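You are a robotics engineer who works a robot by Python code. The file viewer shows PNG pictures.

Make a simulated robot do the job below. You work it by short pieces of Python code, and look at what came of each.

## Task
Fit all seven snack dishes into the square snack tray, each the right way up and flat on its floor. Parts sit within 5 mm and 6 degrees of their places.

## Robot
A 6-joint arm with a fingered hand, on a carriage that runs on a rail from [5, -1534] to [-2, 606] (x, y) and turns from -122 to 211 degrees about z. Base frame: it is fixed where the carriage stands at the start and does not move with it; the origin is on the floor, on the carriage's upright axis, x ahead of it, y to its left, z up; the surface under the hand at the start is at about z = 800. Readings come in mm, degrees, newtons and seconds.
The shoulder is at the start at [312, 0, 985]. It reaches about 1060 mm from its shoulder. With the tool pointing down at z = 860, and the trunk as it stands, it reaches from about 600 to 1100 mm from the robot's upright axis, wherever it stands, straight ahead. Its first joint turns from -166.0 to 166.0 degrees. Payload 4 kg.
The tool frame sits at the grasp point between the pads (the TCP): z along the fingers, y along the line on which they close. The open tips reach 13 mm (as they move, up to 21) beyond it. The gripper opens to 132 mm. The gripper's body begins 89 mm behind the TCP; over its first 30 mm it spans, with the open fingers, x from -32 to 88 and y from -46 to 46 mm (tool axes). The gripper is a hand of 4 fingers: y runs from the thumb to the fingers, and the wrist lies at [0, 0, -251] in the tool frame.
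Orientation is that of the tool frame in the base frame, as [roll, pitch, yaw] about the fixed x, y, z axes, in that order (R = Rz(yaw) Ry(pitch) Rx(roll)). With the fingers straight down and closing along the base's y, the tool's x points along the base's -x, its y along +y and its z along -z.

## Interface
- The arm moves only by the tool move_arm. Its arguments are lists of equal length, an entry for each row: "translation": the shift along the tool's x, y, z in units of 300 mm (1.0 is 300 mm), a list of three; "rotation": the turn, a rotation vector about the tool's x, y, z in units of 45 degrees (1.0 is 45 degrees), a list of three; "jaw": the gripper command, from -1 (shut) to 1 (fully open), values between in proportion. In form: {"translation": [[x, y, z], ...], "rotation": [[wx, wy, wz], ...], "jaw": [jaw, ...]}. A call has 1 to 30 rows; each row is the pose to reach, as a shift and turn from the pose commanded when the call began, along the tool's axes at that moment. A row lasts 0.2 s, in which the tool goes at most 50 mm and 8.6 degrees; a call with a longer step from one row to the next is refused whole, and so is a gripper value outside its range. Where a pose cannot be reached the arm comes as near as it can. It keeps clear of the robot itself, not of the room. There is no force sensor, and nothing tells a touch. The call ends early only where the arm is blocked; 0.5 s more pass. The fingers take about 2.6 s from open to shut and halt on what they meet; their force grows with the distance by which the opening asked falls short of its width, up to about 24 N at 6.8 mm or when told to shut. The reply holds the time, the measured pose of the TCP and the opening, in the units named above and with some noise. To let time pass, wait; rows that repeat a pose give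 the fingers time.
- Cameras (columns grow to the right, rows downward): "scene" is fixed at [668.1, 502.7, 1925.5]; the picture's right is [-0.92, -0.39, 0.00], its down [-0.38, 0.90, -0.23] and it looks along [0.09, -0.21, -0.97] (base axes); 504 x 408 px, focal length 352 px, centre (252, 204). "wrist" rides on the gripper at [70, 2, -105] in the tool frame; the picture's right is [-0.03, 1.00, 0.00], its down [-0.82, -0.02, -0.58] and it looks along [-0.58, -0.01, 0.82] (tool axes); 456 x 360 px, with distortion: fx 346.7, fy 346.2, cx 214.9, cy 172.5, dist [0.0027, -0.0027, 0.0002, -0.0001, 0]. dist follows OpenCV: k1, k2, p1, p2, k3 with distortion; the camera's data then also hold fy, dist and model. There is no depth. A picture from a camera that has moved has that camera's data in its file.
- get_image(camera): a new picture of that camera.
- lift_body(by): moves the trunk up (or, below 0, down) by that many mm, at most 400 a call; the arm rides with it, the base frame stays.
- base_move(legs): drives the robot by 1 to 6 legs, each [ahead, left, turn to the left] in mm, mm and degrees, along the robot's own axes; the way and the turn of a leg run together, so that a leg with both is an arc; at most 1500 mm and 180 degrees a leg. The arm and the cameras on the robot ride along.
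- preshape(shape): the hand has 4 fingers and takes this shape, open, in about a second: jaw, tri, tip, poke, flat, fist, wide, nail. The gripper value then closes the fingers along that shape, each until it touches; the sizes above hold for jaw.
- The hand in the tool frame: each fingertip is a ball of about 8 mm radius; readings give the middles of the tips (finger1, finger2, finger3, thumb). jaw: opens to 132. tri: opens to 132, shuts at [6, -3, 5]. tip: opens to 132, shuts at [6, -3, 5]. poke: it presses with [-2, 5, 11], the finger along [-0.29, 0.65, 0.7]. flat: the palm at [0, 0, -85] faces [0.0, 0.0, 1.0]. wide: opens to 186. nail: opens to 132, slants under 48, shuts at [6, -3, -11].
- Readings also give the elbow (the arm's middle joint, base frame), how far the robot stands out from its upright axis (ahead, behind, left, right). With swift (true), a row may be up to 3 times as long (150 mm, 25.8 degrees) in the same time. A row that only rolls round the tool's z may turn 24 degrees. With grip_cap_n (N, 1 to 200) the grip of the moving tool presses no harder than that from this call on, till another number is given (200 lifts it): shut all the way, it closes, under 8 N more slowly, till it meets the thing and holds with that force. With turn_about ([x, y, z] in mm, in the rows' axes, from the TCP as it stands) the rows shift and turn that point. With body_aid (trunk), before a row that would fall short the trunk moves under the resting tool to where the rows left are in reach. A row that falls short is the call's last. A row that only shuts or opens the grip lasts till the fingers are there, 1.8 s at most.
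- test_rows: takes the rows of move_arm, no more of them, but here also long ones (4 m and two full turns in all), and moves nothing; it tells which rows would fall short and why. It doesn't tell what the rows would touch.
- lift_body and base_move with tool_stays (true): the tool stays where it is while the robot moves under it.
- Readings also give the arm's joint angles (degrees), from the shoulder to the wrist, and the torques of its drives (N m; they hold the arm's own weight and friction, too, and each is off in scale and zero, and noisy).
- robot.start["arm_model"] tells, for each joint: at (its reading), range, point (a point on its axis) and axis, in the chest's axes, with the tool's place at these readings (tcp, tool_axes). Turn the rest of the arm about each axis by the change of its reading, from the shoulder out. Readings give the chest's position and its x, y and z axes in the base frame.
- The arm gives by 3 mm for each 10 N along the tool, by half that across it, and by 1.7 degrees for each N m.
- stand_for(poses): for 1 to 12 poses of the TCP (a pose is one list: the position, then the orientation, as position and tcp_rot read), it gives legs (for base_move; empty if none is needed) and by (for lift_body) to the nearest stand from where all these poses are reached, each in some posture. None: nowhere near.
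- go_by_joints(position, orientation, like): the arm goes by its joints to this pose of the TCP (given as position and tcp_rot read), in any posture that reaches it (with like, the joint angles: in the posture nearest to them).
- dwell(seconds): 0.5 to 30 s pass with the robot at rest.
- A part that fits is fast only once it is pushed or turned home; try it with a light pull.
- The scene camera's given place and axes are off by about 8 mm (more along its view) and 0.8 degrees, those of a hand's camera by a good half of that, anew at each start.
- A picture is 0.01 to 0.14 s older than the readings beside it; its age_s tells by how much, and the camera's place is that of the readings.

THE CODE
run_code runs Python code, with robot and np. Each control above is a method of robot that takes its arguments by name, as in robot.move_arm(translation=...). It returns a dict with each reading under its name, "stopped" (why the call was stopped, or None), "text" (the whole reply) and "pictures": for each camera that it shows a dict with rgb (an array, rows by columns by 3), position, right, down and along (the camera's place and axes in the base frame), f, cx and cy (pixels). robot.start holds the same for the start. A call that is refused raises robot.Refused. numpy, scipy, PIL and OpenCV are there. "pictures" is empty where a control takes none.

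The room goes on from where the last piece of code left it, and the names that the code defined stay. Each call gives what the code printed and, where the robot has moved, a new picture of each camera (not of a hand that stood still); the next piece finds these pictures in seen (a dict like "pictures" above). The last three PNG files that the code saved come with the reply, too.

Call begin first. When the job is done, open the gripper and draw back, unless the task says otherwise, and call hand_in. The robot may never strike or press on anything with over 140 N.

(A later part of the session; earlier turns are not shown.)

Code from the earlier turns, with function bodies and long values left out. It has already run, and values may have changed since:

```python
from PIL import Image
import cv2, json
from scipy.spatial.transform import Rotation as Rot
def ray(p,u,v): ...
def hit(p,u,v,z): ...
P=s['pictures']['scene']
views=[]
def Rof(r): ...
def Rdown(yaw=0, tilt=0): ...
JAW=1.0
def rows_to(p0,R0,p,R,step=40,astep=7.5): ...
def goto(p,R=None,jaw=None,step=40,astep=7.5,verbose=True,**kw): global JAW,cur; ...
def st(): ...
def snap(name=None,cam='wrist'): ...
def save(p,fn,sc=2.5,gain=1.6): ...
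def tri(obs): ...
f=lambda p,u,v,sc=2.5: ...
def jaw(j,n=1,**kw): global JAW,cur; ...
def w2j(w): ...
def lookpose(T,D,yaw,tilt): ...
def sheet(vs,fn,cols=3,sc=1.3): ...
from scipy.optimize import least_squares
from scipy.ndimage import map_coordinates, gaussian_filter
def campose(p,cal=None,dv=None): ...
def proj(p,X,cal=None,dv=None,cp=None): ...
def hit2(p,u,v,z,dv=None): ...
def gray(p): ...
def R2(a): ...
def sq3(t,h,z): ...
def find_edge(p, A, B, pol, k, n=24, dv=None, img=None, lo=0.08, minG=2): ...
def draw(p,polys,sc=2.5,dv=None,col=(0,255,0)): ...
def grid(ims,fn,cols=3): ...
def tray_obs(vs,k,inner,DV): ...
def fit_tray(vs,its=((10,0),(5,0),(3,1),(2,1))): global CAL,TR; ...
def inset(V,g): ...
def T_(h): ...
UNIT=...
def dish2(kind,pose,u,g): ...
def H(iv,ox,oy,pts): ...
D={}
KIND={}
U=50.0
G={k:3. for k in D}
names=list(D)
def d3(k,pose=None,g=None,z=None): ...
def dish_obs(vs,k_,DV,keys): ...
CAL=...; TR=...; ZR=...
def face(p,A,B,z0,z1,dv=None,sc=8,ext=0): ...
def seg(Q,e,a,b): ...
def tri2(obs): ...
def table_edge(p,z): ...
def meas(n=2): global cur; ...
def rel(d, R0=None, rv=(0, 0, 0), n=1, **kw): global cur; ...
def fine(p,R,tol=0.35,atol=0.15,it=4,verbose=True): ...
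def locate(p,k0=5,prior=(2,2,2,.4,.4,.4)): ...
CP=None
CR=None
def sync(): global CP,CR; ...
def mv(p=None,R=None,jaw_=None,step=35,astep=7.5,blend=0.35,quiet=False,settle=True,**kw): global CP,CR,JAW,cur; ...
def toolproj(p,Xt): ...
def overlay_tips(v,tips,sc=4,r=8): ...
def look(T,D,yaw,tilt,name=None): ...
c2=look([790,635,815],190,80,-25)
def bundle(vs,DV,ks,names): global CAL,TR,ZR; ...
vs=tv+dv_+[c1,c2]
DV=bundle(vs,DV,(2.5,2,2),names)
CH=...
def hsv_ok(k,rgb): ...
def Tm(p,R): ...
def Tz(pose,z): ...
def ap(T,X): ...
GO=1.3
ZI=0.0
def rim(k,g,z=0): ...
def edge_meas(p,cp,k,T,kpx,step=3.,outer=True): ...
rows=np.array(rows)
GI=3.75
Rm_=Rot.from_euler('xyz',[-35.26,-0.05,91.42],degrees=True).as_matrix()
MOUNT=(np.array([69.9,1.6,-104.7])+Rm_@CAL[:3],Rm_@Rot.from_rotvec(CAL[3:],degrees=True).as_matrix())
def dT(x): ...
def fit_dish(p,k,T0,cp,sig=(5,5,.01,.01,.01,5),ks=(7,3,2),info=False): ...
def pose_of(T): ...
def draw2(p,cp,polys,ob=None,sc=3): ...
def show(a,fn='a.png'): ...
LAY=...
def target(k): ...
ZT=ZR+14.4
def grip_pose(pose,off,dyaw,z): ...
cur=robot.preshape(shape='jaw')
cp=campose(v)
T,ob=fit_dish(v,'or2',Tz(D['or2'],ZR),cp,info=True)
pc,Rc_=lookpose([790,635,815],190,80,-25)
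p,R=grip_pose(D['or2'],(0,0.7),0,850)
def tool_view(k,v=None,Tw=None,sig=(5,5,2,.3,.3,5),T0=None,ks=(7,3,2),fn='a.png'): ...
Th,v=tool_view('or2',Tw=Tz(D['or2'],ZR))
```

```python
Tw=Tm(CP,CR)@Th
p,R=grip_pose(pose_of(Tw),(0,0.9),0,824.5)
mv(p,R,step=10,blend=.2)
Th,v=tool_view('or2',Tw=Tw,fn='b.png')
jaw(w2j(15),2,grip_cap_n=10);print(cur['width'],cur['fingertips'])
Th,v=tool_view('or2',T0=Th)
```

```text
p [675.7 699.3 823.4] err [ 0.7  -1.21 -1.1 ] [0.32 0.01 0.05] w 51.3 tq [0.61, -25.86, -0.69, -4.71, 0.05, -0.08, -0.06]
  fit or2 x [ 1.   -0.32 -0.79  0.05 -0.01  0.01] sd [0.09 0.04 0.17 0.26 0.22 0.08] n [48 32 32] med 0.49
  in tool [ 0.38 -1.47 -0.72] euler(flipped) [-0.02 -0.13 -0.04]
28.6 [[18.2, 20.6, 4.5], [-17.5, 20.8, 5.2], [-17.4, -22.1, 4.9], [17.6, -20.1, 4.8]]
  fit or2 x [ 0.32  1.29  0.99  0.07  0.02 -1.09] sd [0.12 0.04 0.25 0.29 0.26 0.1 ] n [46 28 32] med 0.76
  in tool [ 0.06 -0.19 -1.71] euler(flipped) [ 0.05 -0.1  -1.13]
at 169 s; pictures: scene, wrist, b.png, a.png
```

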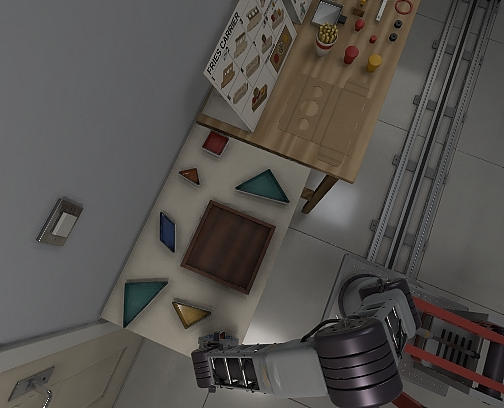

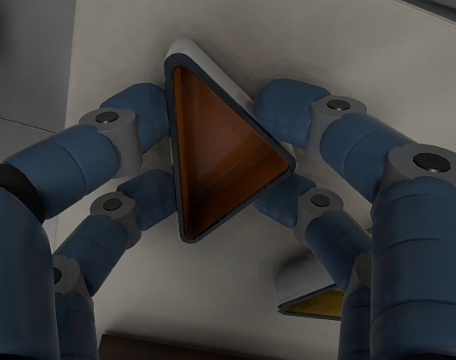

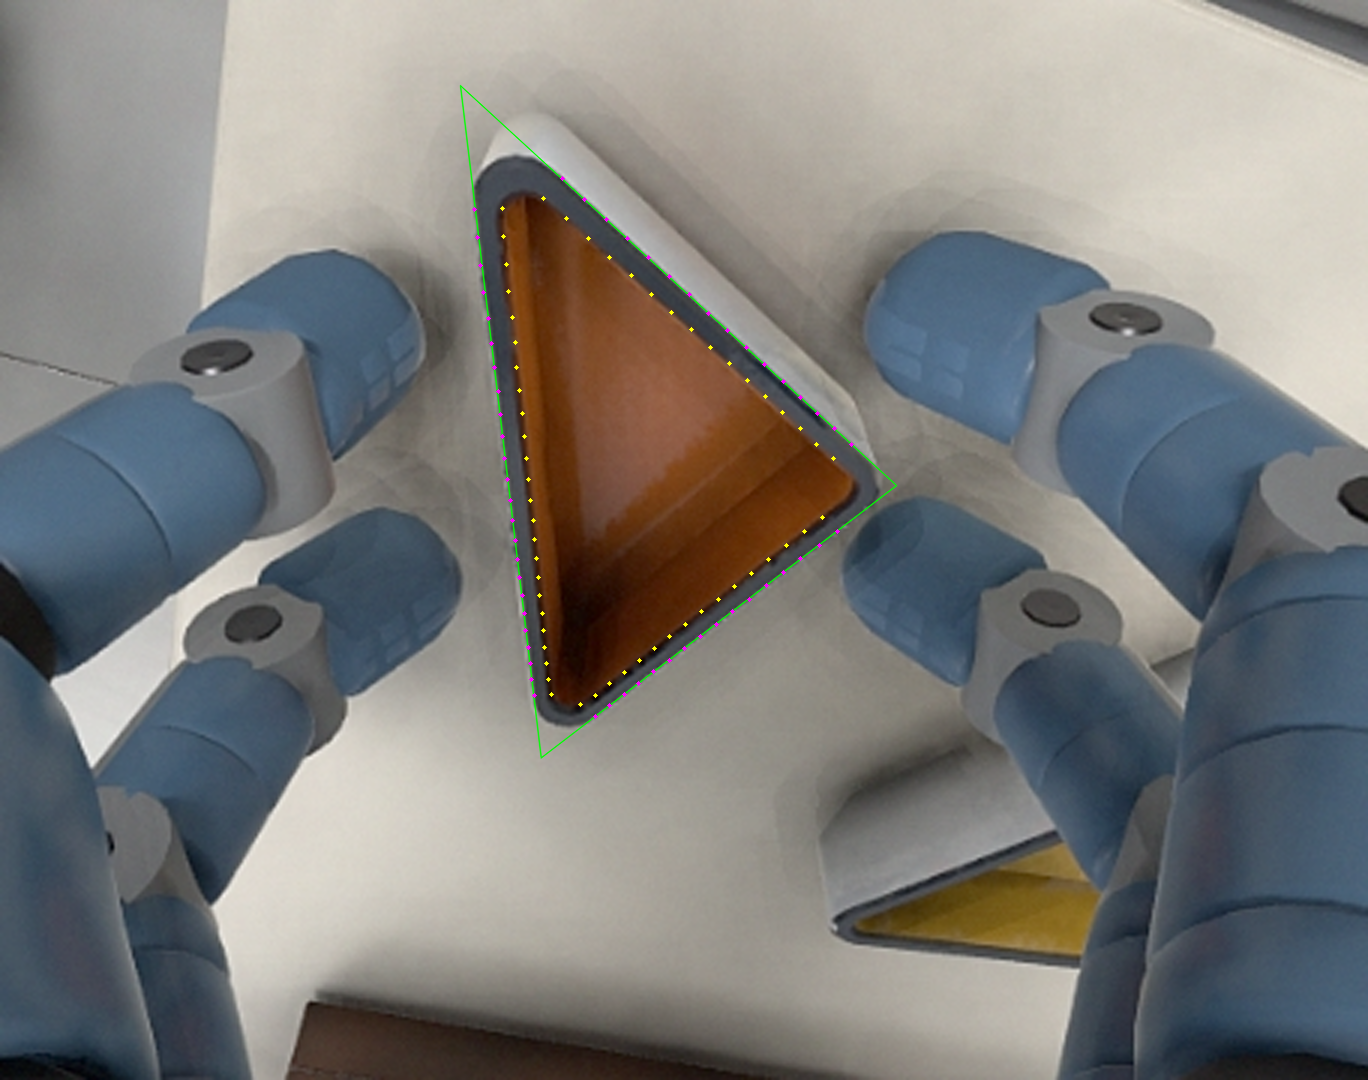

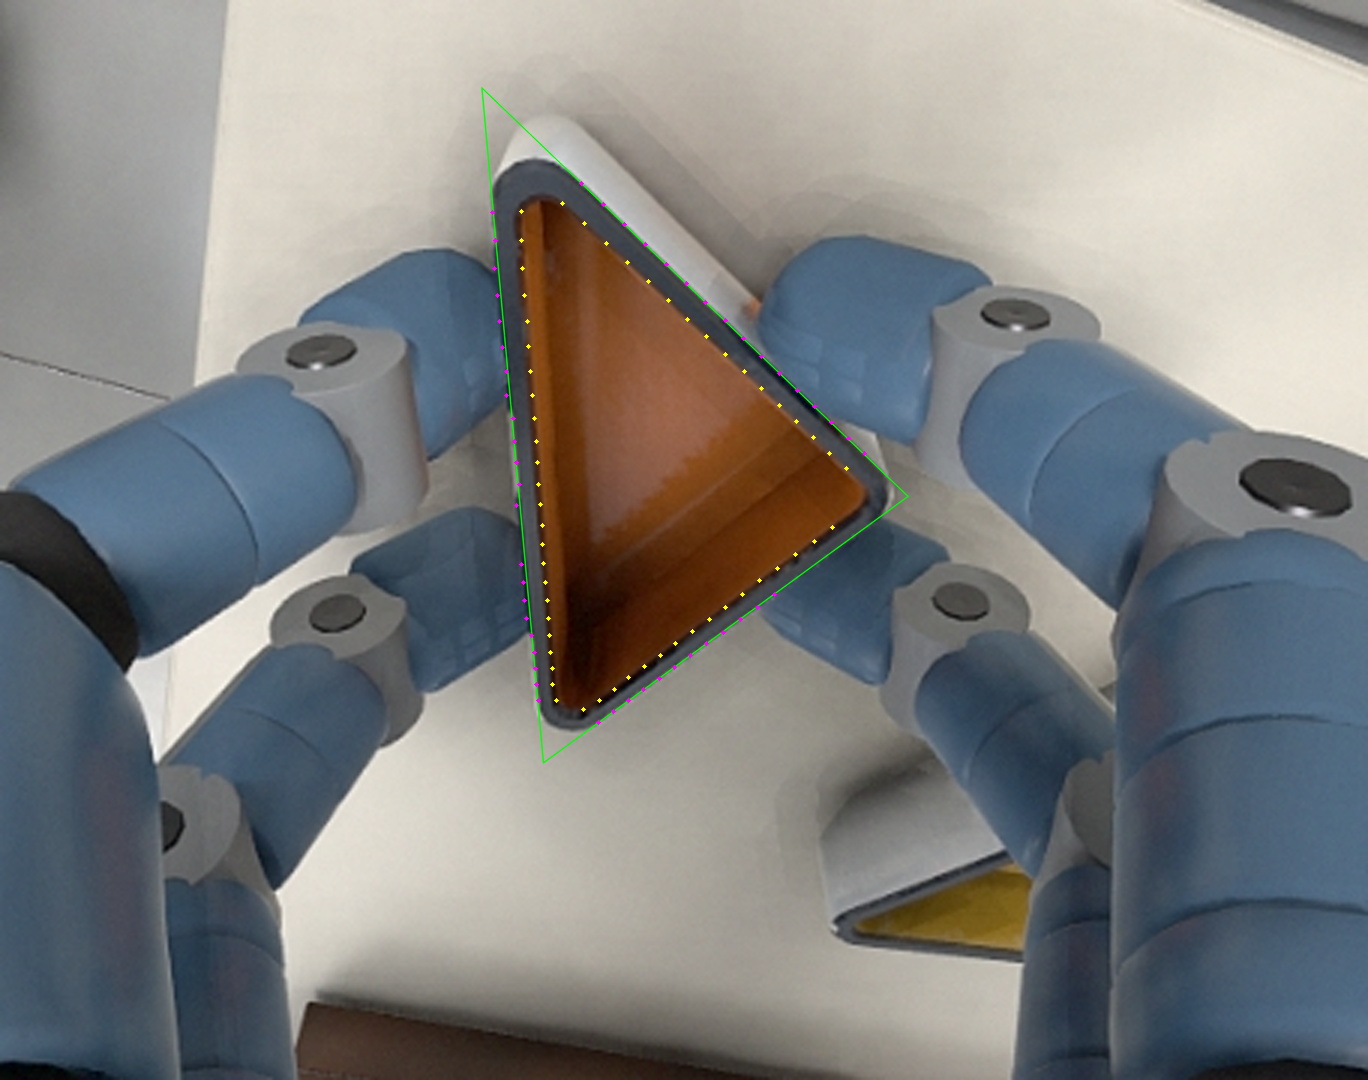

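```python
def tool_from_view(v,use_tray=True,prior=(.6,.6,.6,.1,.1,.1)):
    dv=np.zeros(6)
    if use_tray:
        dv,n,e=locate(v,4,prior);print('  locate',dv,n,round(e,2))
    c,Rc=campose(v,None,dv);return Tm(c,Rc)@np.linalg.inv(Tm(*MOUNT)),dv
def place_pose(k,Th,dz,tg=None,level=True):
    T=Tz(target(k) if tg is None else tg,ZT+dz)@np.linalg.inv(Th);return T[:3,3],T[:3,:3]
def report(k,Th,v,tg=None,fn='b.png'):
    Tt,dv=tool_from_view(v);W=Tt@Th;tg=target(k) if tg is None else tg
    e=pose_of(W)-tg;e[2]=(e[2]+180)%360-180
    print('  dish err',e,'z above seat',round(W[2,3]-ZT,2),'tilt',Rot.from_matrix(W[:3,:3]).as_euler('xyz',degrees=True)[:2],'tool',Tt[:3,3])
    if fn: show(draw2(v,campose(v,None,dv),[sq3(TR,TR[3],TR[5]),sq3(TR,TR[4],TR[5]),ap(Tz(tg,W[2,3]),rim(k,GO))]+[ap(Tz(D[j],ZT),rim(j,GO)) for j in PLACED]),fn)
    return e,W
PLACED=[]
mv(CP+[0,0,24],None,step=8,blend=0)
Th,v=tool_view('or2',T0=Th,sig=(3,3,2,2,2,3),fn=None)
mv(CP+[0,0,45],None)
p,R=place_pose('or2',Th,55);mv(p,R)
p,R=place_pose('or2',Th,16);mv(p,R,step=15)
Th,v=tool_view('or2',T0=Th,sig=(3,3,2,2,2,3))
e,W=report('or2',Th,v)
```

```text
p [674.6 701.9 848.4] err [-0.54  1.64  0.12] [0.25 0.01 0.04] w 28.6 tq [0.8, -24.48, -0.92, -5.18, 0.0, -0.15, -0.03]
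  fit or2 x [-0.2  -0.2  -0.22  1.26 -0.72  0.37] sd [0.28 0.13 0.77 0.73 0.92 0.2 ] n [45 27 32] med 1.09
  in tool [ 0.26 -0.39 -1.49] euler(flipped) [ 1.3  -0.83 -0.77]
p [676.  701.6 893.5] err [0.86 1.34 0.22] [0.25 0.01 0.04] w 28.6 tq [0.66, -23.11, -0.72, -6.35, 0.01, -0.16, -0.04]
p [762.3 390.7 890.9] err [-1.95  0.5  -1.41] [ 0.19 -0.05  0.28] w 28.3 tq [0.51, -23.03, -1.12, -5.82, -0.03, -0.04, -0.02]
p [763.5 390.2 854.1] err [-0.75  0.    0.79] [ 0.19 -0.05  0.28] w 28.3 tq [0.78, -24.87, -0.84, -5.42, -0.03, -0.05, -0.05]
  fit or2 x [ 0.45  0.61 -0.01 -3.04  1.59 -0.78] sd [0.19 0.08 0.48 0.86 0.68 0.18] n [31 17 32] med 0.35
  in tool [-0.19  0.22 -1.51] euler(flipped) [-1.73  0.75 -1.56]
  locate [ 0.24 -1.29 -0.06  0.02 -0.14  0.01] 60 0.17
  dish err [-0.49  0.51 -0.78] z above seat 15.98 tilt [-2.94  1.45] tool [763.31 390.1  853.29]
at 176 s; pictures: scene, wrist, a.png, b.png
```

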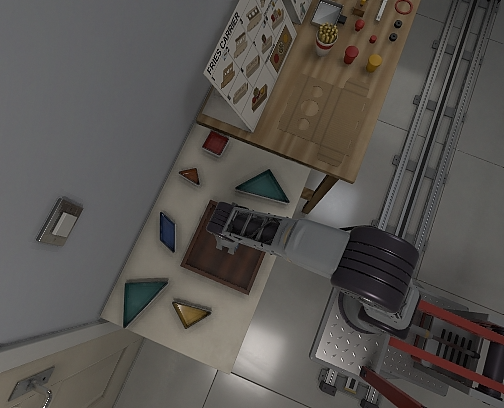

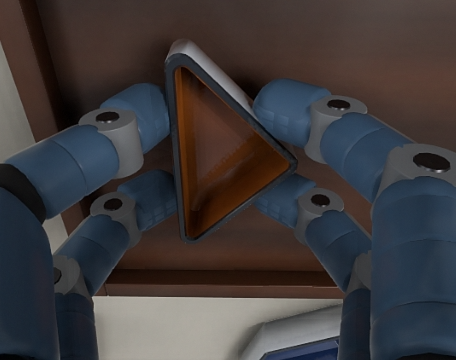

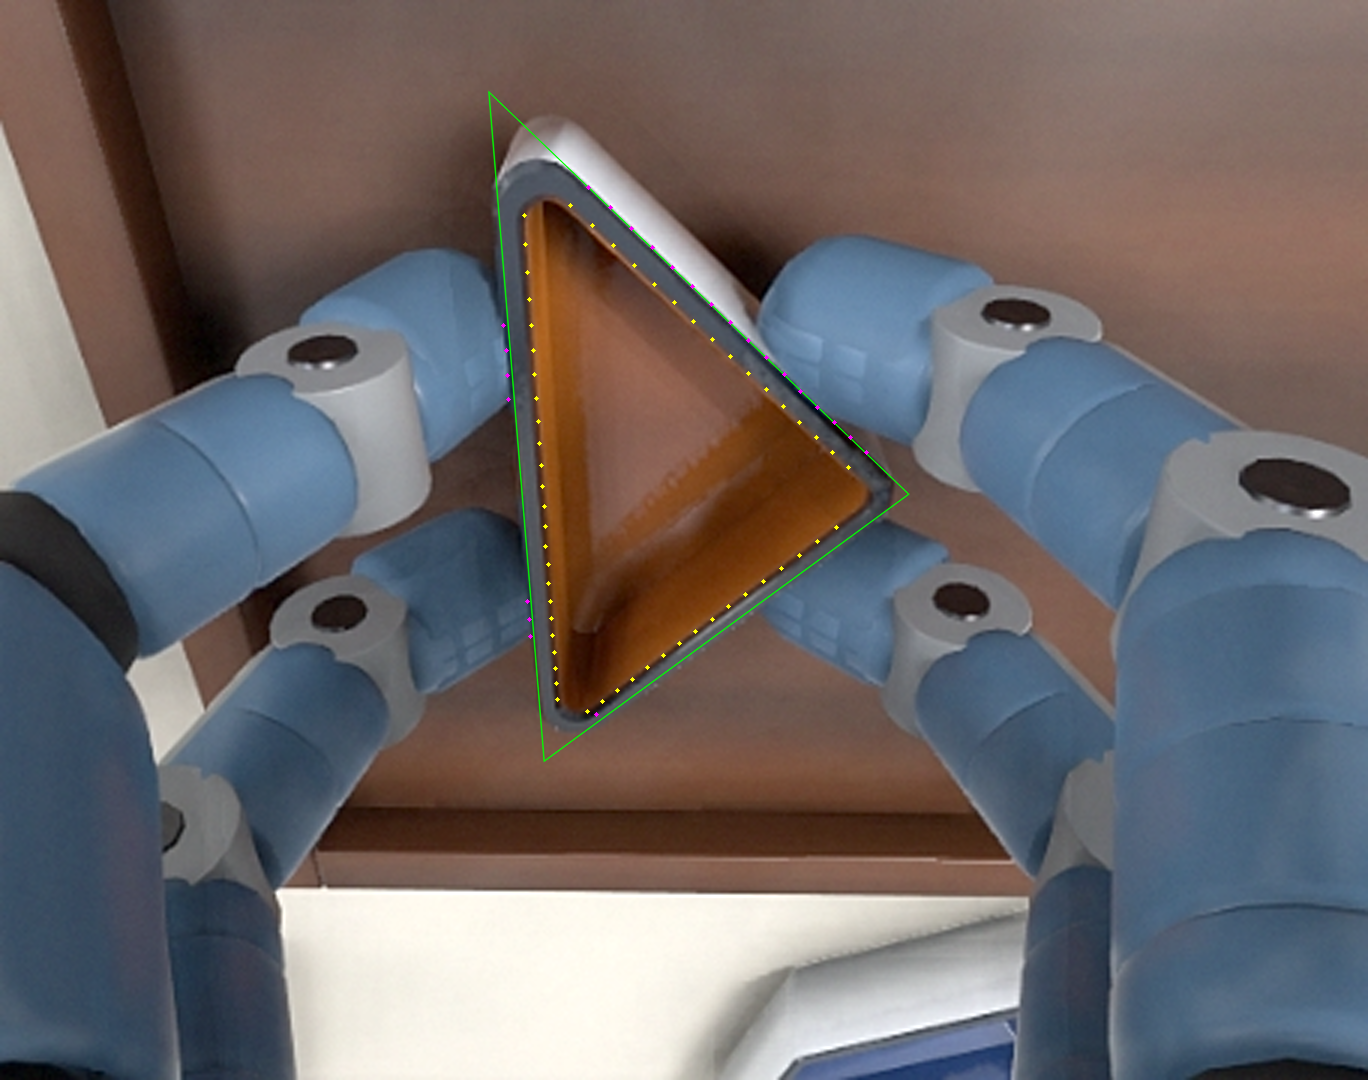

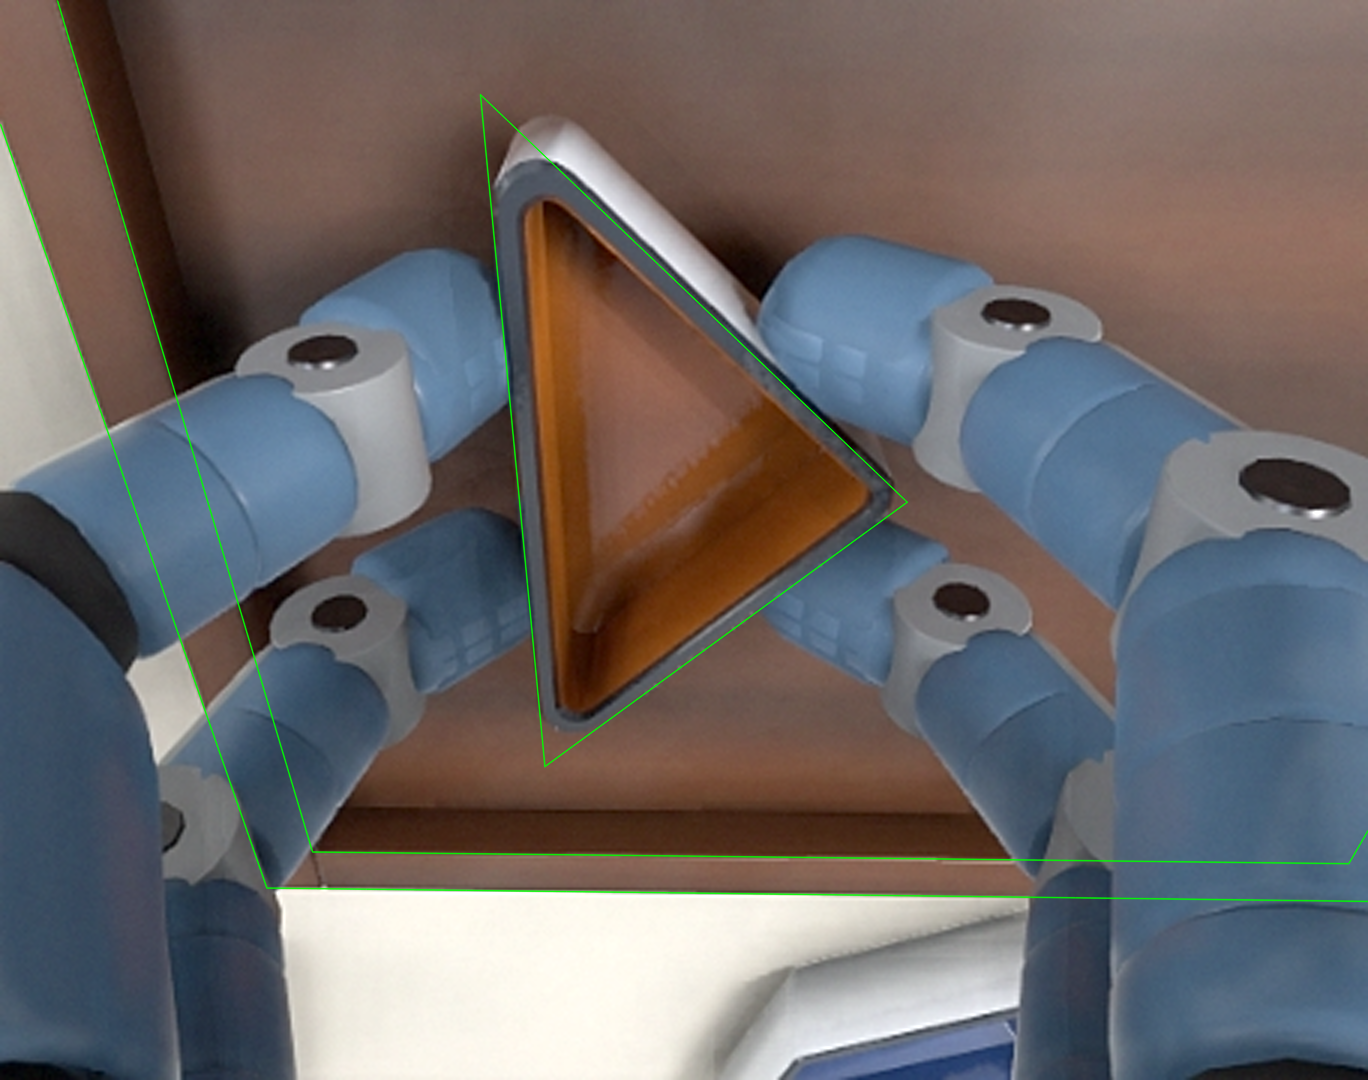

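```python
def key(o): return (o[0],o[4],round(o[1][0],2),round(o[1][1],2))
def make_ref(v,k,T):
    ob=edge_meas(v,MOUNT,k,T,2.5)
    return {key(o):(o[2]-proj(v,ap(T,o[1]),cp=MOUNT)[0])@o[3] for o in ob}
def track(v,k,T0,ref,sig=(3,3,3,3,3,3),ks=(6,2.5,2.5),inner_only=False):
    x=np.zeros(6);sig=np.array(sig,float)
    for kk in ks:
        ob=[o for o in edge_meas(v,MOUNT,k,T0@dT(x),kk) if key(o) in ref and not(inner_only and o[0])]
        X=np.array([o[1] for o in ob]);nn=np.array([o[3] for o in ob]);uv=np.array([o[2]-ref[key(o)]*o[3] for o in ob]);w=.3 if kk<3 else 1.5
        so=least_squares(lambda y:np.r_[((proj(v,ap(T0@dT(y*sig),X),cp=MOUNT)-uv)*nn).sum(1)/w,y],x/sig,loss='cauchy');x=so.x*sig
    sd=np.sqrt(np.diag(np.linalg.inv(so.jac.T@so.jac)))*sig
    print('  track',x,'sd',sd,np.bincount([o[4] for o in ob]),round(np.median(np.abs(so.fun[:-6]))*.3,2))
    return T0@dT(x)
vg=views[-3]
T0=Tm([0,0,-1.0],np.diag([-1.,1,-1]))@Tz([0,0,-1],0)
Th,_=tool_view('or2',v=vg,T0=T0,sig=(5,5,.1,.02,.02,5),fn=None)
ref=make_ref(vg,'or2',Th)
track(views[-2],'or2',Th,ref);track(views[-1],'or2',Th,ref)
p,R=place_pose('or2',Th,3);mv(p,R,step=6,blend=.2)
v=snap();e,W=report('or2',Th,v)
```

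```text
fit or2 x [-0.07 -0.18  0.76  0.   -0.   -0.14] sd [0.09 0.03 0.15 0.02 0.02 0.09] n [46 28 32] med 0.73
  in tool [ 0.07 -0.17 -1.76] euler(flipped) [ 0.   -0.   -1.14]
  track [ 0.    0.02 -0.03  0.12  0.    0.04] sd [0.08 0.04 0.21 0.45 0.3  0.1 ] [44 27 32] 0.07
  track [ 0.1   0.4  -0.01 -0.39 -0.21  0.02] sd [0.11 0.05 0.29 0.59 0.44 0.12] [31 17 32] 0.11
p [764.  390.  841.8] err [-0.08 -0.02  1.75] [-0.3   0.19 -0.2 ] w 28.3 tq [0.9, -24.51, -0.33, -5.28, -0.01, -0.18, -0.03]
  locate [ 0.   -0.9   0.08  0.03  0.02  0.04] 42 0.03
  dish err [-0.73 -1.2  -0.24] z above seat 4.02 tilt [-0.32  0.21] tool [763.34 388.81 841.07]
at 177 s; pictures: scene, wrist, b.png
```

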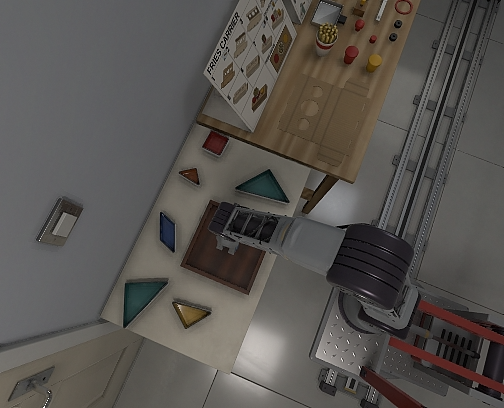

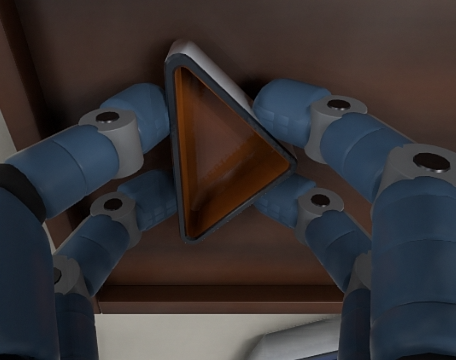

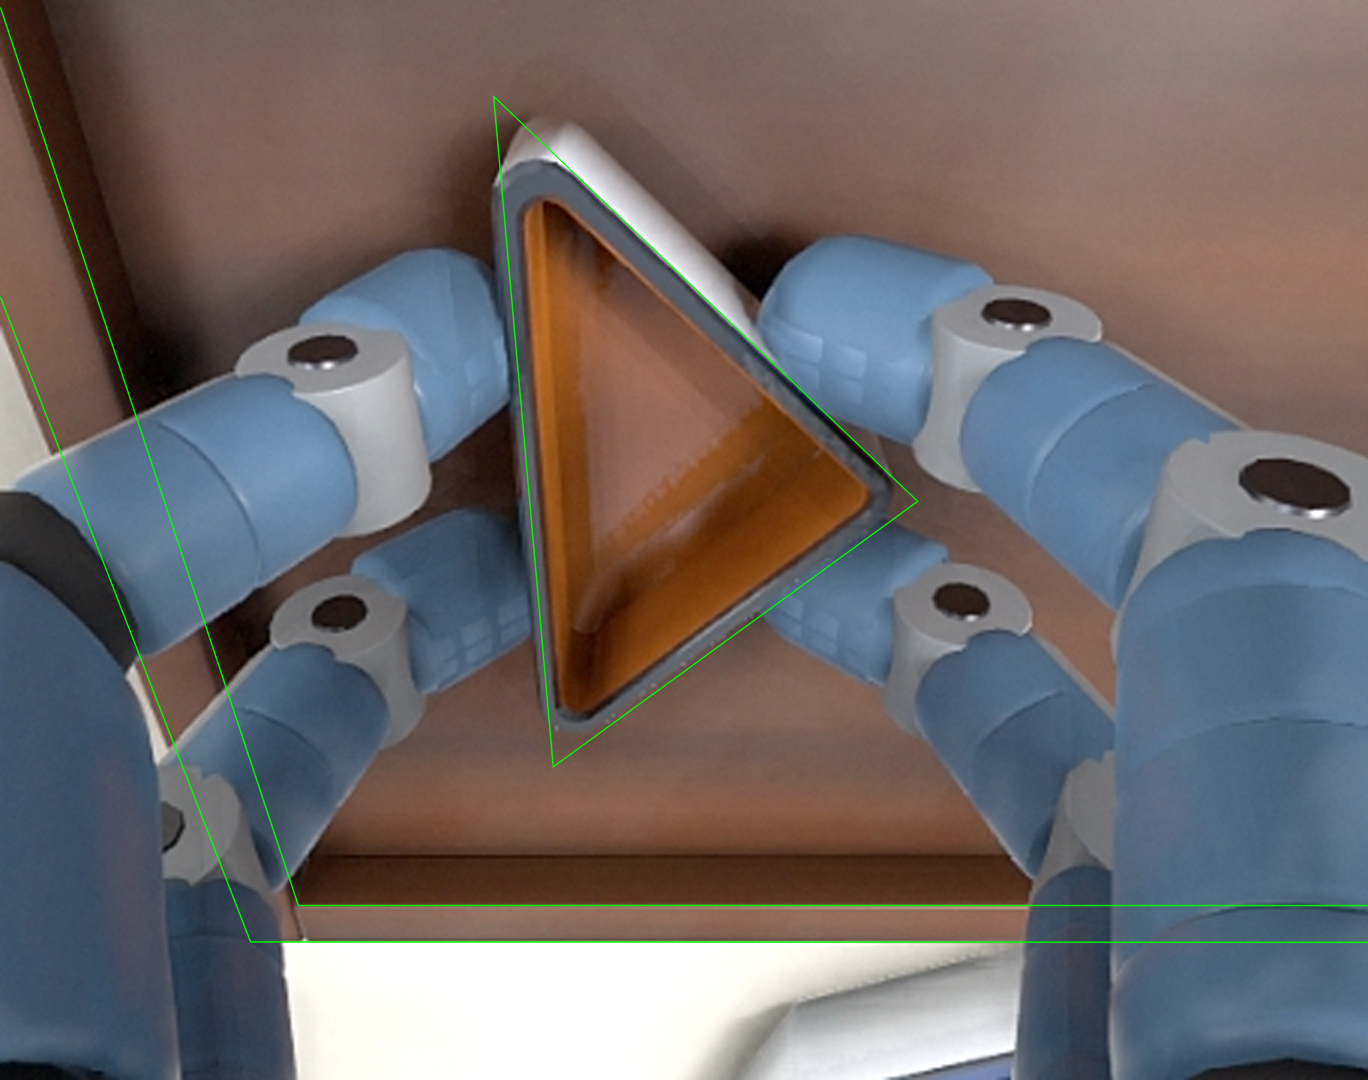

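```python
def brown(p,q):
    c=p['rgb'][int(round(q[1])),int(round(q[0]))].astype(float);return c[0]>1.15*c[2] and c[0]>1.1*c[1] and c[1]<1.5*c[2]+3
def tray_obs2(p,k,inner,dv):
    obs=[]
    for typ,h in ((0,TR[3]),(1,TR[4])):
        if typ==1 and not inner: continue
        Q=sq3(TR,h,TR[5])
        for e in range(4):
            A,B=Q[e],Q[(e+1)%4];ee=(B-A)/np.linalg.norm(B-A);o=np.array([ee[1],-ee[0],0])
            if (p['position']-A)@o>-15: continue
            L=find_edge(p,A,B,1,k if typ==0 else 2,n=70,dv=dv,lo=.03)
            if typ==0: L=[l for l in L if brown(p,l[1]-2*l[2]) and not brown(p,l[1]+2*l[2])]
            else: L=[l for l in L if brown(p,l[1]+2*l[2]) and brown(p,l[1]-2*l[2])]
            if len(L)>2: obs.append((0,typ,e,np.array([l[0] for l in L]),np.array([l[1] for l in L]),np.array([l[2] for l in L])))
    return obs
def locate(p,k0=5,prior=(.6,.6,.6,.1,.1,.1)):
    dv=np.zeros(6)
    for k,inner in ((6,0),(2.5,1),(2,1)):
        ob=tray_obs2(p,k,inner,dv);Qs=[sq3(TR,TR[3],TR[5]),sq3(TR,TR[4],TR[5])]
        def res(x):
            cp=campose(p,None,x);r=[x/np.array(prior)]
            for iv,typ,e,ts,uv,nn in ob:
                Q=Qs[typ];X=Q[e]+(Q[(e+1)%4]-Q[e])*ts[:,None];r.append(((proj(p,X,cp=cp)-uv)*nn).sum(1)/(1.5 if k>3 else .7))
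            return np.concatenate(r)
        so=least_squares(res,dv,loss='soft_l1');dv=so.x
    return dv,[(o[1],o[2],len(o[3])) for o in ob],(np.median(np.abs(so.fun[6:]))*.7 if len(so.fun)>6 else 0)
e,W=report('or2',Th,v)
def correct(e,dz=0,Th=None,gain=1.):
    # shift the held dish by -e (x,y,yaw) and dz
    W=Tm(CP,CR)@Th;c=W[:3,3];Rz=Rot.from_euler('z',-e[2]*gain,degrees=True).as_matrix()
    return c+Rz@(CP-c)+np.array([-e[0]*gain,-e[1]*gain,dz]),Rz@CR
mv(*correct(e,-(W[2,3]-ZT)+1.5,Th),blend=0)
v=snap();e,W=report('or2',Th,v)
```

```text
locate [ 1.59 -0.9   0.11  0.02 -0.    0.07] [(0, 0, 47), (0, 3, 11), (1, 0, 13), (1, 3, 16)] 0.03
  dish err [-0.69  0.35 -0.28] z above seat 3.99 tilt [-0.32  0.21] tool [763.38 390.36 841.04]
p [764.3 389.5 841.2] err [-0.46 -0.17  3.29] [-0.24  0.05 -0.04] w 28.9 tq [1.16, -20.7, -0.83, -4.67, -0.16, -0.5, -0.06]
  locate [ 1.06 -0.43  0.02 -0.   -0.08 -0.01] [(0, 0, 47), (0, 3, 10), (1, 0, 11), (1, 3, 19)] 0.12
  dish err [-0.07 -0.18  0.12] z above seat 3.26 tilt [-0.25  0.26] tool [764.   389.83 840.31]
at 178 s; pictures: scene, wrist, b.png
```

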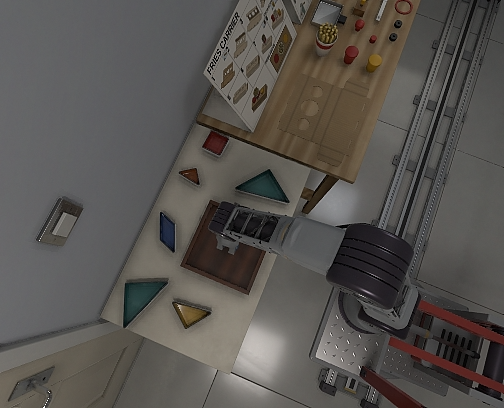

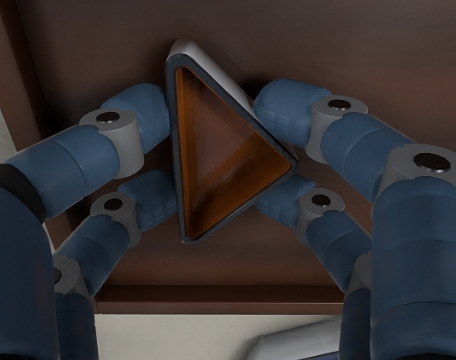

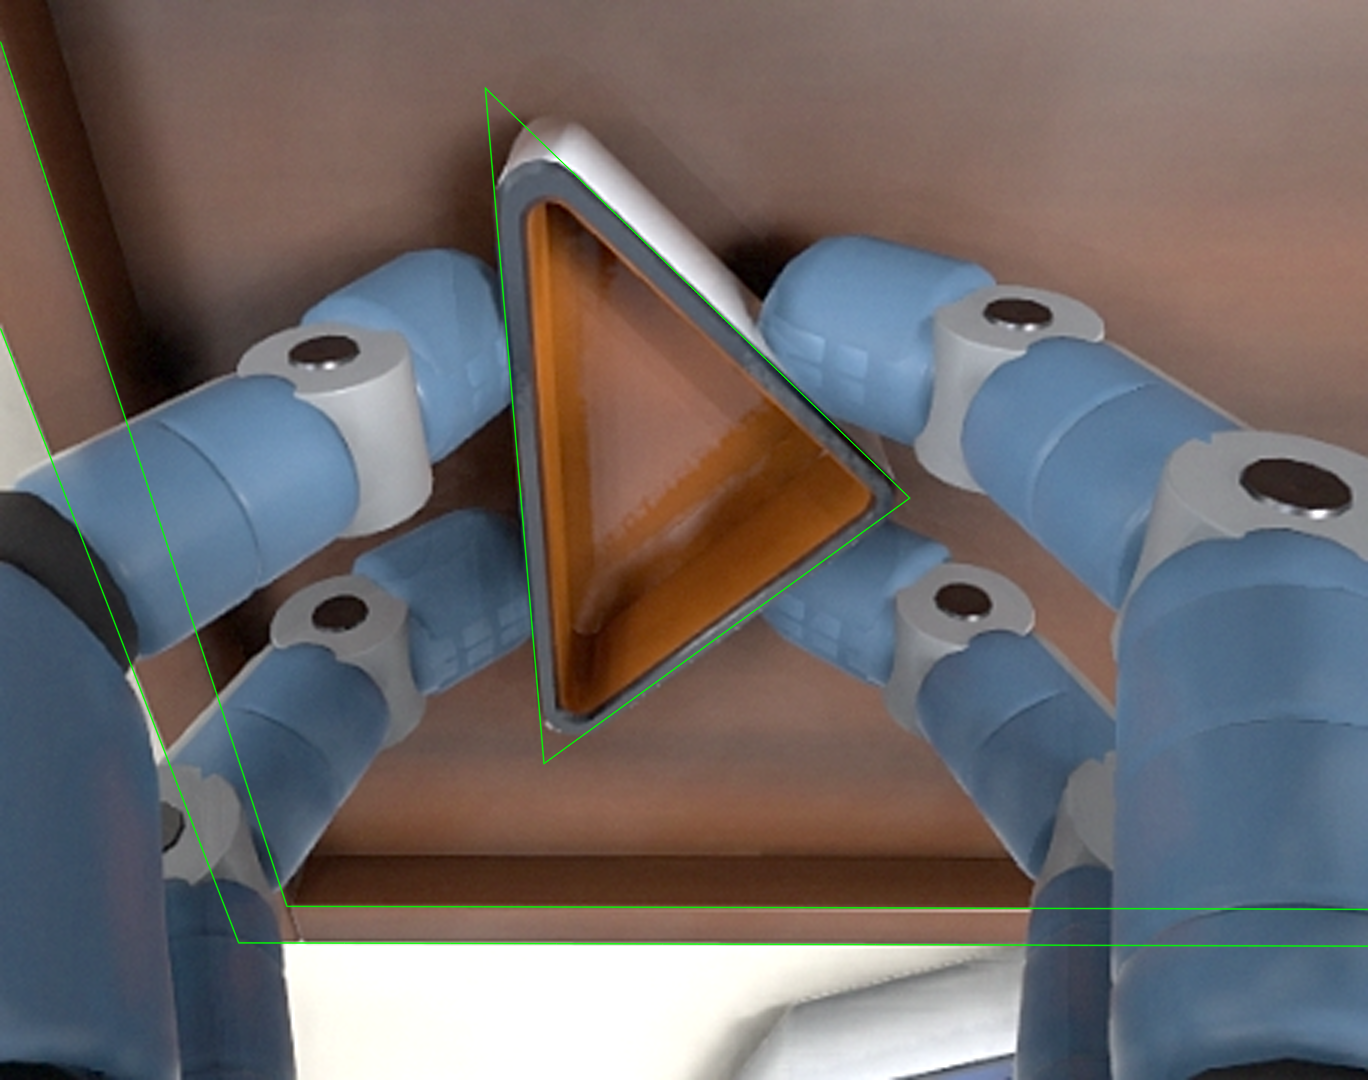

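```python
ZT=ZR+17.3
mv(CP+[0,0,1.8],None,blend=0)
jaw(w2j(42),2);print(cur['width'])
mv(CP+[0,0,40],None,step=10,blend=.3)
PLACED.append('or2');D['or2']=target('or2')
def survey(keys,T=None,Dd=290,yaw=0,tilt=28,fn='a.png',move=True,sc=3):
    if move:
        p,R=lookpose([757,423,830] if T is None else T,Dd,yaw,tilt);mv(p,R,1.0,quiet=True);jaw(1,2)
    v=snap();dv,n,e=locate(v);cp=campose(v,None,dv);print('locate',dv,round(e,2));obs=[]
    for k in keys:
        T_,ob=fit_dish(v,k,Tz(D[k],ZT),cp,(5,5,.01,.01,.01,5),(5,3,2));D[k]=pose_of(T_);obs+=ob or []
        T6,_=fit_dish(v,k,T_,cp,(1,1,3,.5,.5,1),(2,))
        e=D[k]-target(k);e[2]=(e[2]+180)%360-180;print(k,'err',e,'free z',round(T6[2,3]-ZT,1),len(ob or []))
    show(draw2(v,cp,[sq3(TR,TR[4],TR[5])]+[ap(Tz(D[k],ZT),rim(k,GO)) for k in keys],None,sc),fn)
    return v,cp
v,cp=survey(PLACED)
```

```text
p [764.2 389.6 841.4] err [-0.56 -0.07  1.69] [-0.24  0.05 -0.04] w 28.9 tq [0.99, -22.62, -0.7, -4.86, -0.14, -0.24, -0.03]
43.1
p [766.6 389.9 880.4] err [1.84 0.23 0.69] [-0.25  0.35 -0.04] w 43.3 tq [0.34, -23.16, -0.71, -5.72, 0.02, -0.08, -0.09]
locate [-0.03 -0.77  0.5  -0.05 -0.02  0.06] 0.11
or2 err [ 0.28 -0.16  0.02] free z -1.9 94
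at 185 s; pictures: scene, wrist, a.png
```

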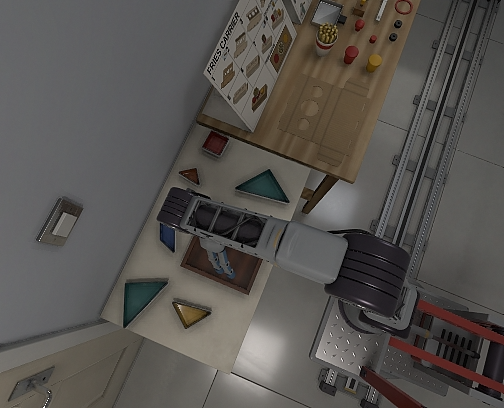

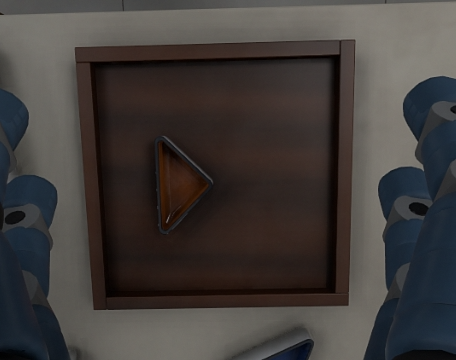

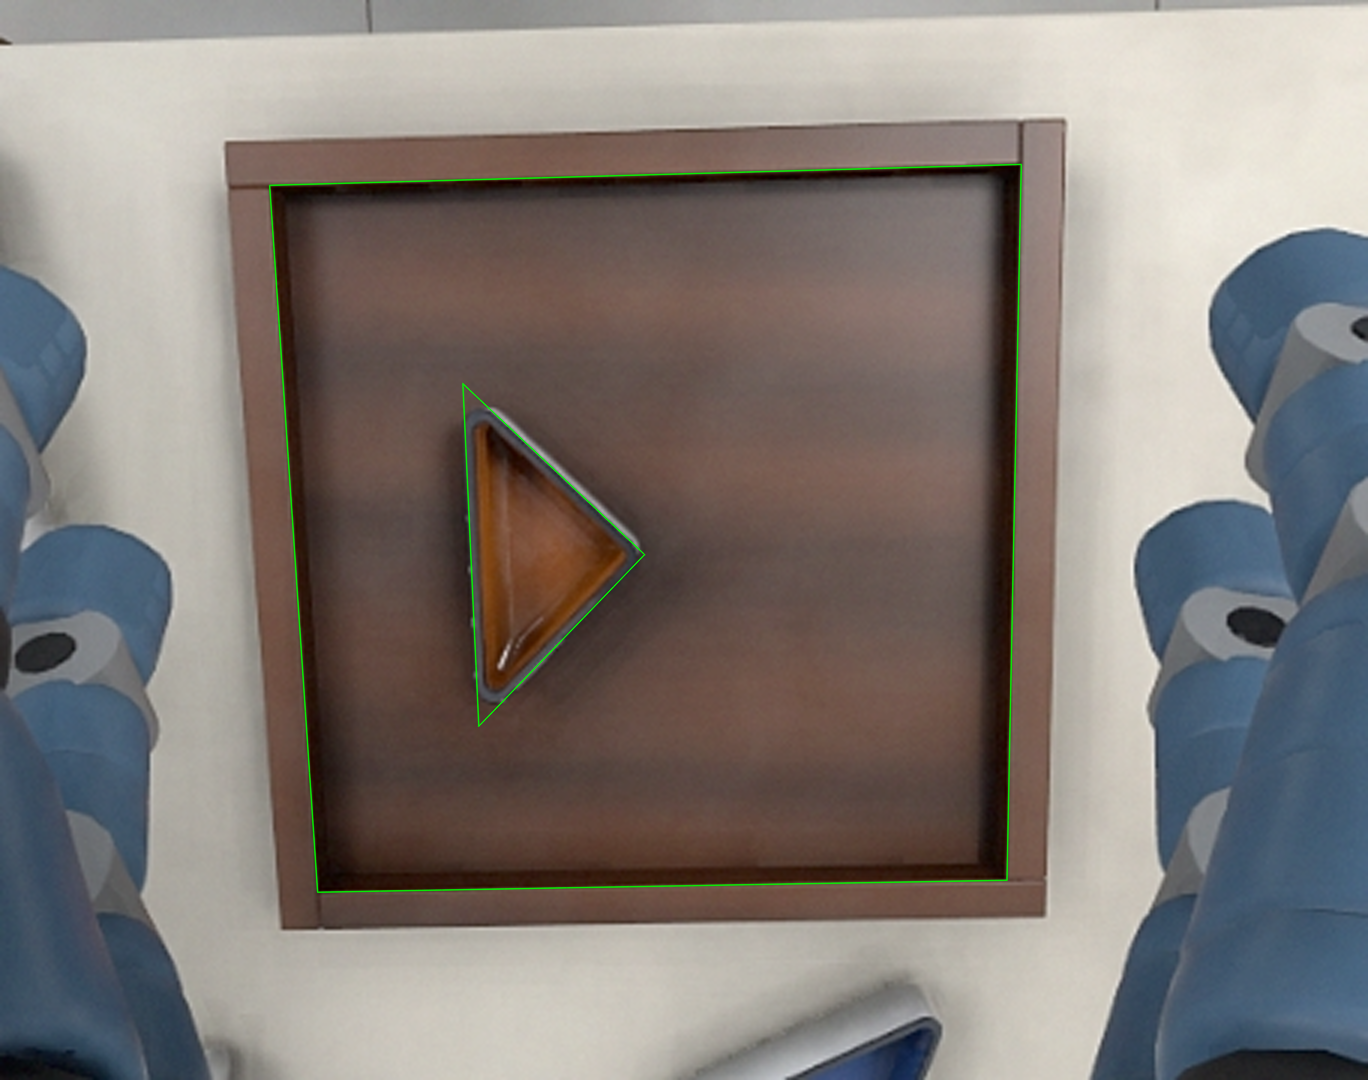

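```python
for u,vv in [(38,240),(62,197),(83,206),(62,246)]:
    d=ray(P,u,vv);print('switch',P['position']+d*(1036-P['position'][0])/d[0])
def approach(k,off,dyaw,w,zh=852):
    p,R=grip_pose(D[k],off,dyaw,zh)
    mv(np.r_[CP[:2],max(CP[2],900)],None,quiet=True) if CP[2]<890 else None
    mv(np.r_[p[:2],905],R,w2j(w),blend=.6);jaw(JAW,2)
    mv(p,R,blend=.4)
    return tool_view(k,Tw=Tz(D[k],ZR))
Th,v=approach('or1',(0,0.3),-180,50)
Tw=Tm(CP,CR)@Th;print(pose_of(Tw),Tw[2,3],cur['joint angles'])
```

```text
switch [1036.    575.46 1322.88]
switch [1036.    492.94 1323.09]
switch [1036.    491.59 1245.28]
switch [1036.    577.18 1242.92]
p [966.7 261.2 903.4] err [-0.29 -0.96 -1.6 ] [ 0.15  0.28 -0.21] w 50.7 tq [0.6, -38.3, -0.97, -6.9, -0.06, -0.12, -0.06]
p [967.8 261.9 852. ] err [ 0.81 -0.26  0.  ] [-0.31 -0.05 -0.31] w 50.7 tq [0.68, -38.84, -0.59, -6.93, -0.01, -0.06, -0.07]
  fit or1 x [-1.52  1.58 -0.37  0.82 -0.03 -0.35] sd [0.1  0.04 0.23 0.65 0.28 0.09] n [48 32 32] med 0.52
  in tool [-0.63 -1.   27.96] euler(flipped) [  0.52  -0.12 179.96]
[967.78 260.91 170.65] 824.0399826158966 [13.5, 45.1, 0.0, 74.7, -0.3, 60.0, -93.8]
at 189 s; pictures: scene, wrist, a.png
```

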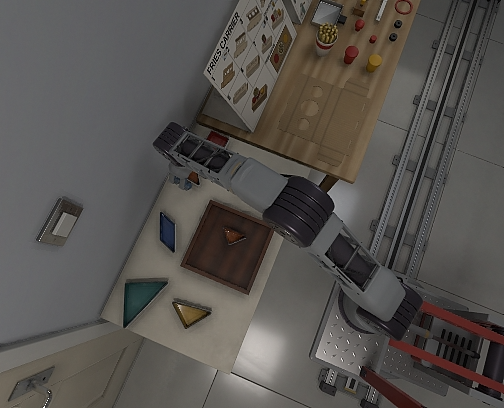

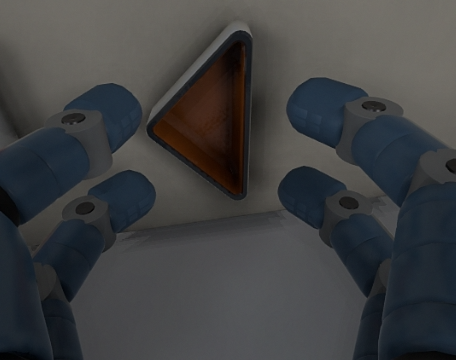

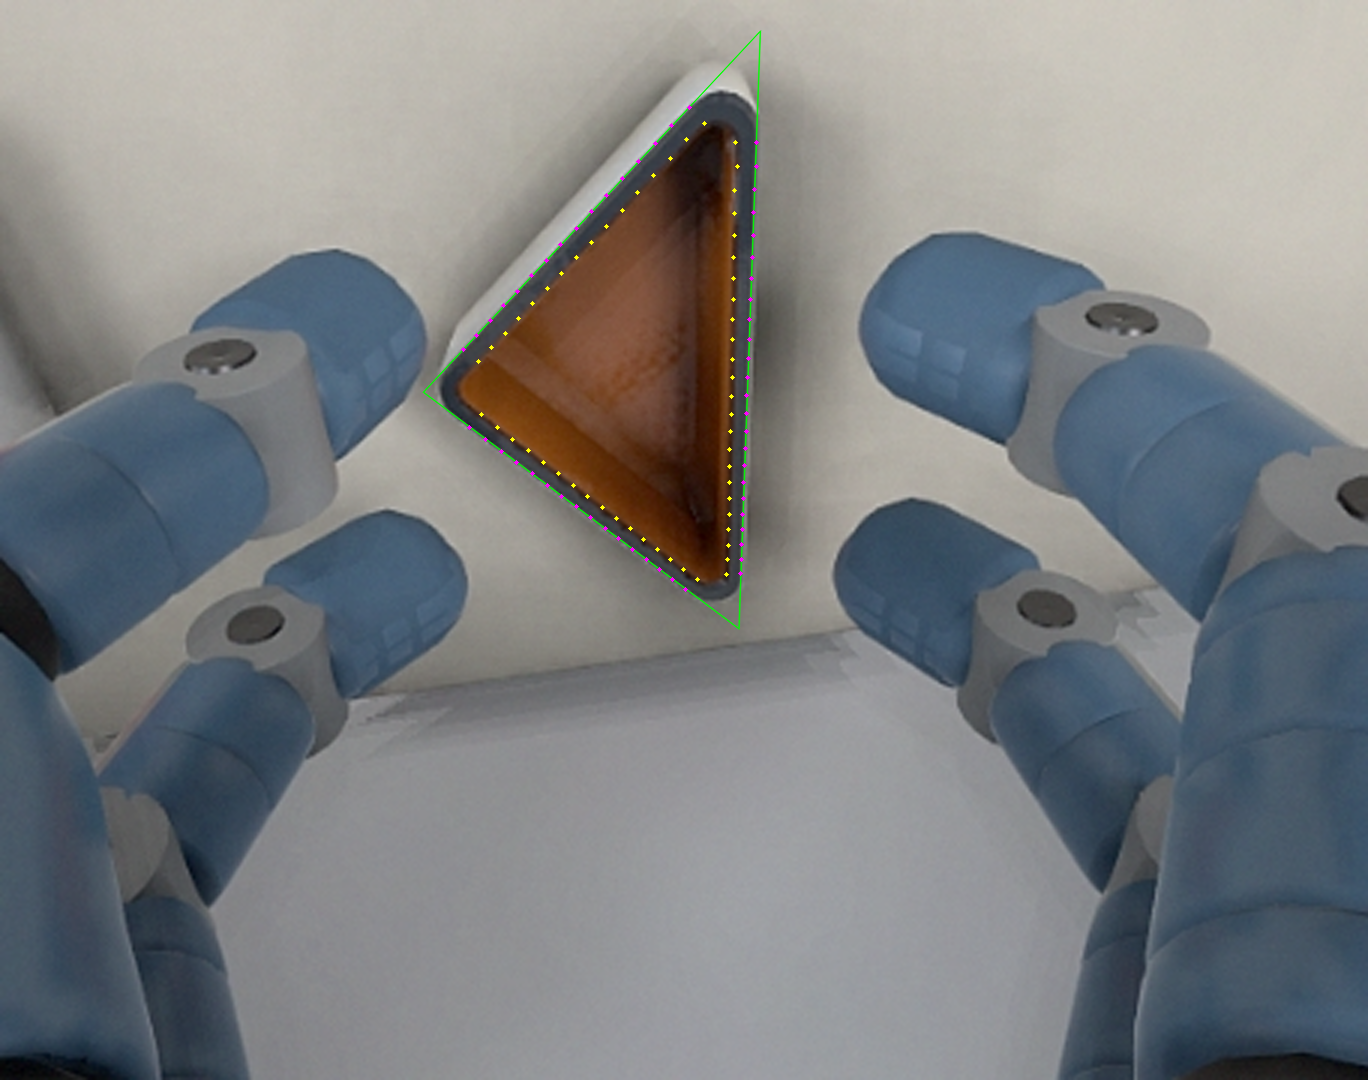

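```python
def descend(k,Th,off,dyaw,dz):
    Tw=Tm(CP,CR)@Th
    p,R=grip_pose(pose_of(Tw),off,dyaw,Tw[2,3]*.5+ZR*.5+dz)
    mv(p,R,step=10,blend=.2)
    return tool_view(k,Tw=Tw,fn=None)
def grasp(k,Th,w,cap):
    jaw(w2j(w),2,grip_cap_n=cap);robot.dwell(seconds=.5);print(cur['width'],cur['fingertips'])
    Th,v=tool_view(k,T0=Th,sig=(5,5,.15,.05,.05,5),fn='b.png')
    return Th,make_ref(v,k,Th)
Th,v=descend('or1',Th,(0,0.3),-180,1.8)
Th,ref=grasp('or1',Th,15,10)
mv(CP+[0,0,24],None,step=8,blend=0)
v=snap();T1=track(v,'or1',Th,ref)
show(draw2(v,MOUNT,[ap(Th,rim('or1',GO))]))
```

```text
p [969.1 261.3 826.4] err [1.37 0.69 0.37] [-0.31 -0.05 -0.15] w 50.7 tq [0.71, -39.56, -0.76, -6.44, -0.03, -0.03, -0.05]
  fit or1 x [-1.24 -0.24  0.71 -0.02  0.25 -0.19] sd [0.11 0.04 0.23 0.27 0.34 0.08] n [46 32 32] med 0.48
  in tool [-0.   -0.34  1.66] euler(flipped) [  0.32   0.07 179.96]
30.4 [[18.2, 20.8, 5.0], [-19.6, 20.8, 3.4], [-17.5, -21.7, 3.8], [18.7, -21.0, 4.0]]
  fit or1 x [ 0.14  0.03  1.24 -0.    0.   -0.13] sd [0.12 0.04 0.16 0.05 0.05 0.1 ] n [41 23 31] med 0.74
  in tool [ 0.14 -0.36  0.42] euler(flipped) [  0.32   0.07 179.83]
p [967.5 259.7 850.8] err [-0.51 -1.05  0.7 ] [-0.25 -0.04 -0.12] w 31.1 tq [0.46, -38.35, -0.85, -7.16, 0.03, -0.1, -0.07]
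  track [ 0.07 -0.01  0.15 -0.19 -0.17  0.04] sd [0.12 0.06 0.33 0.63 0.46 0.11] [39 20 29] 0.06
at 194 s; pictures: scene, wrist, b.png, a.png
```

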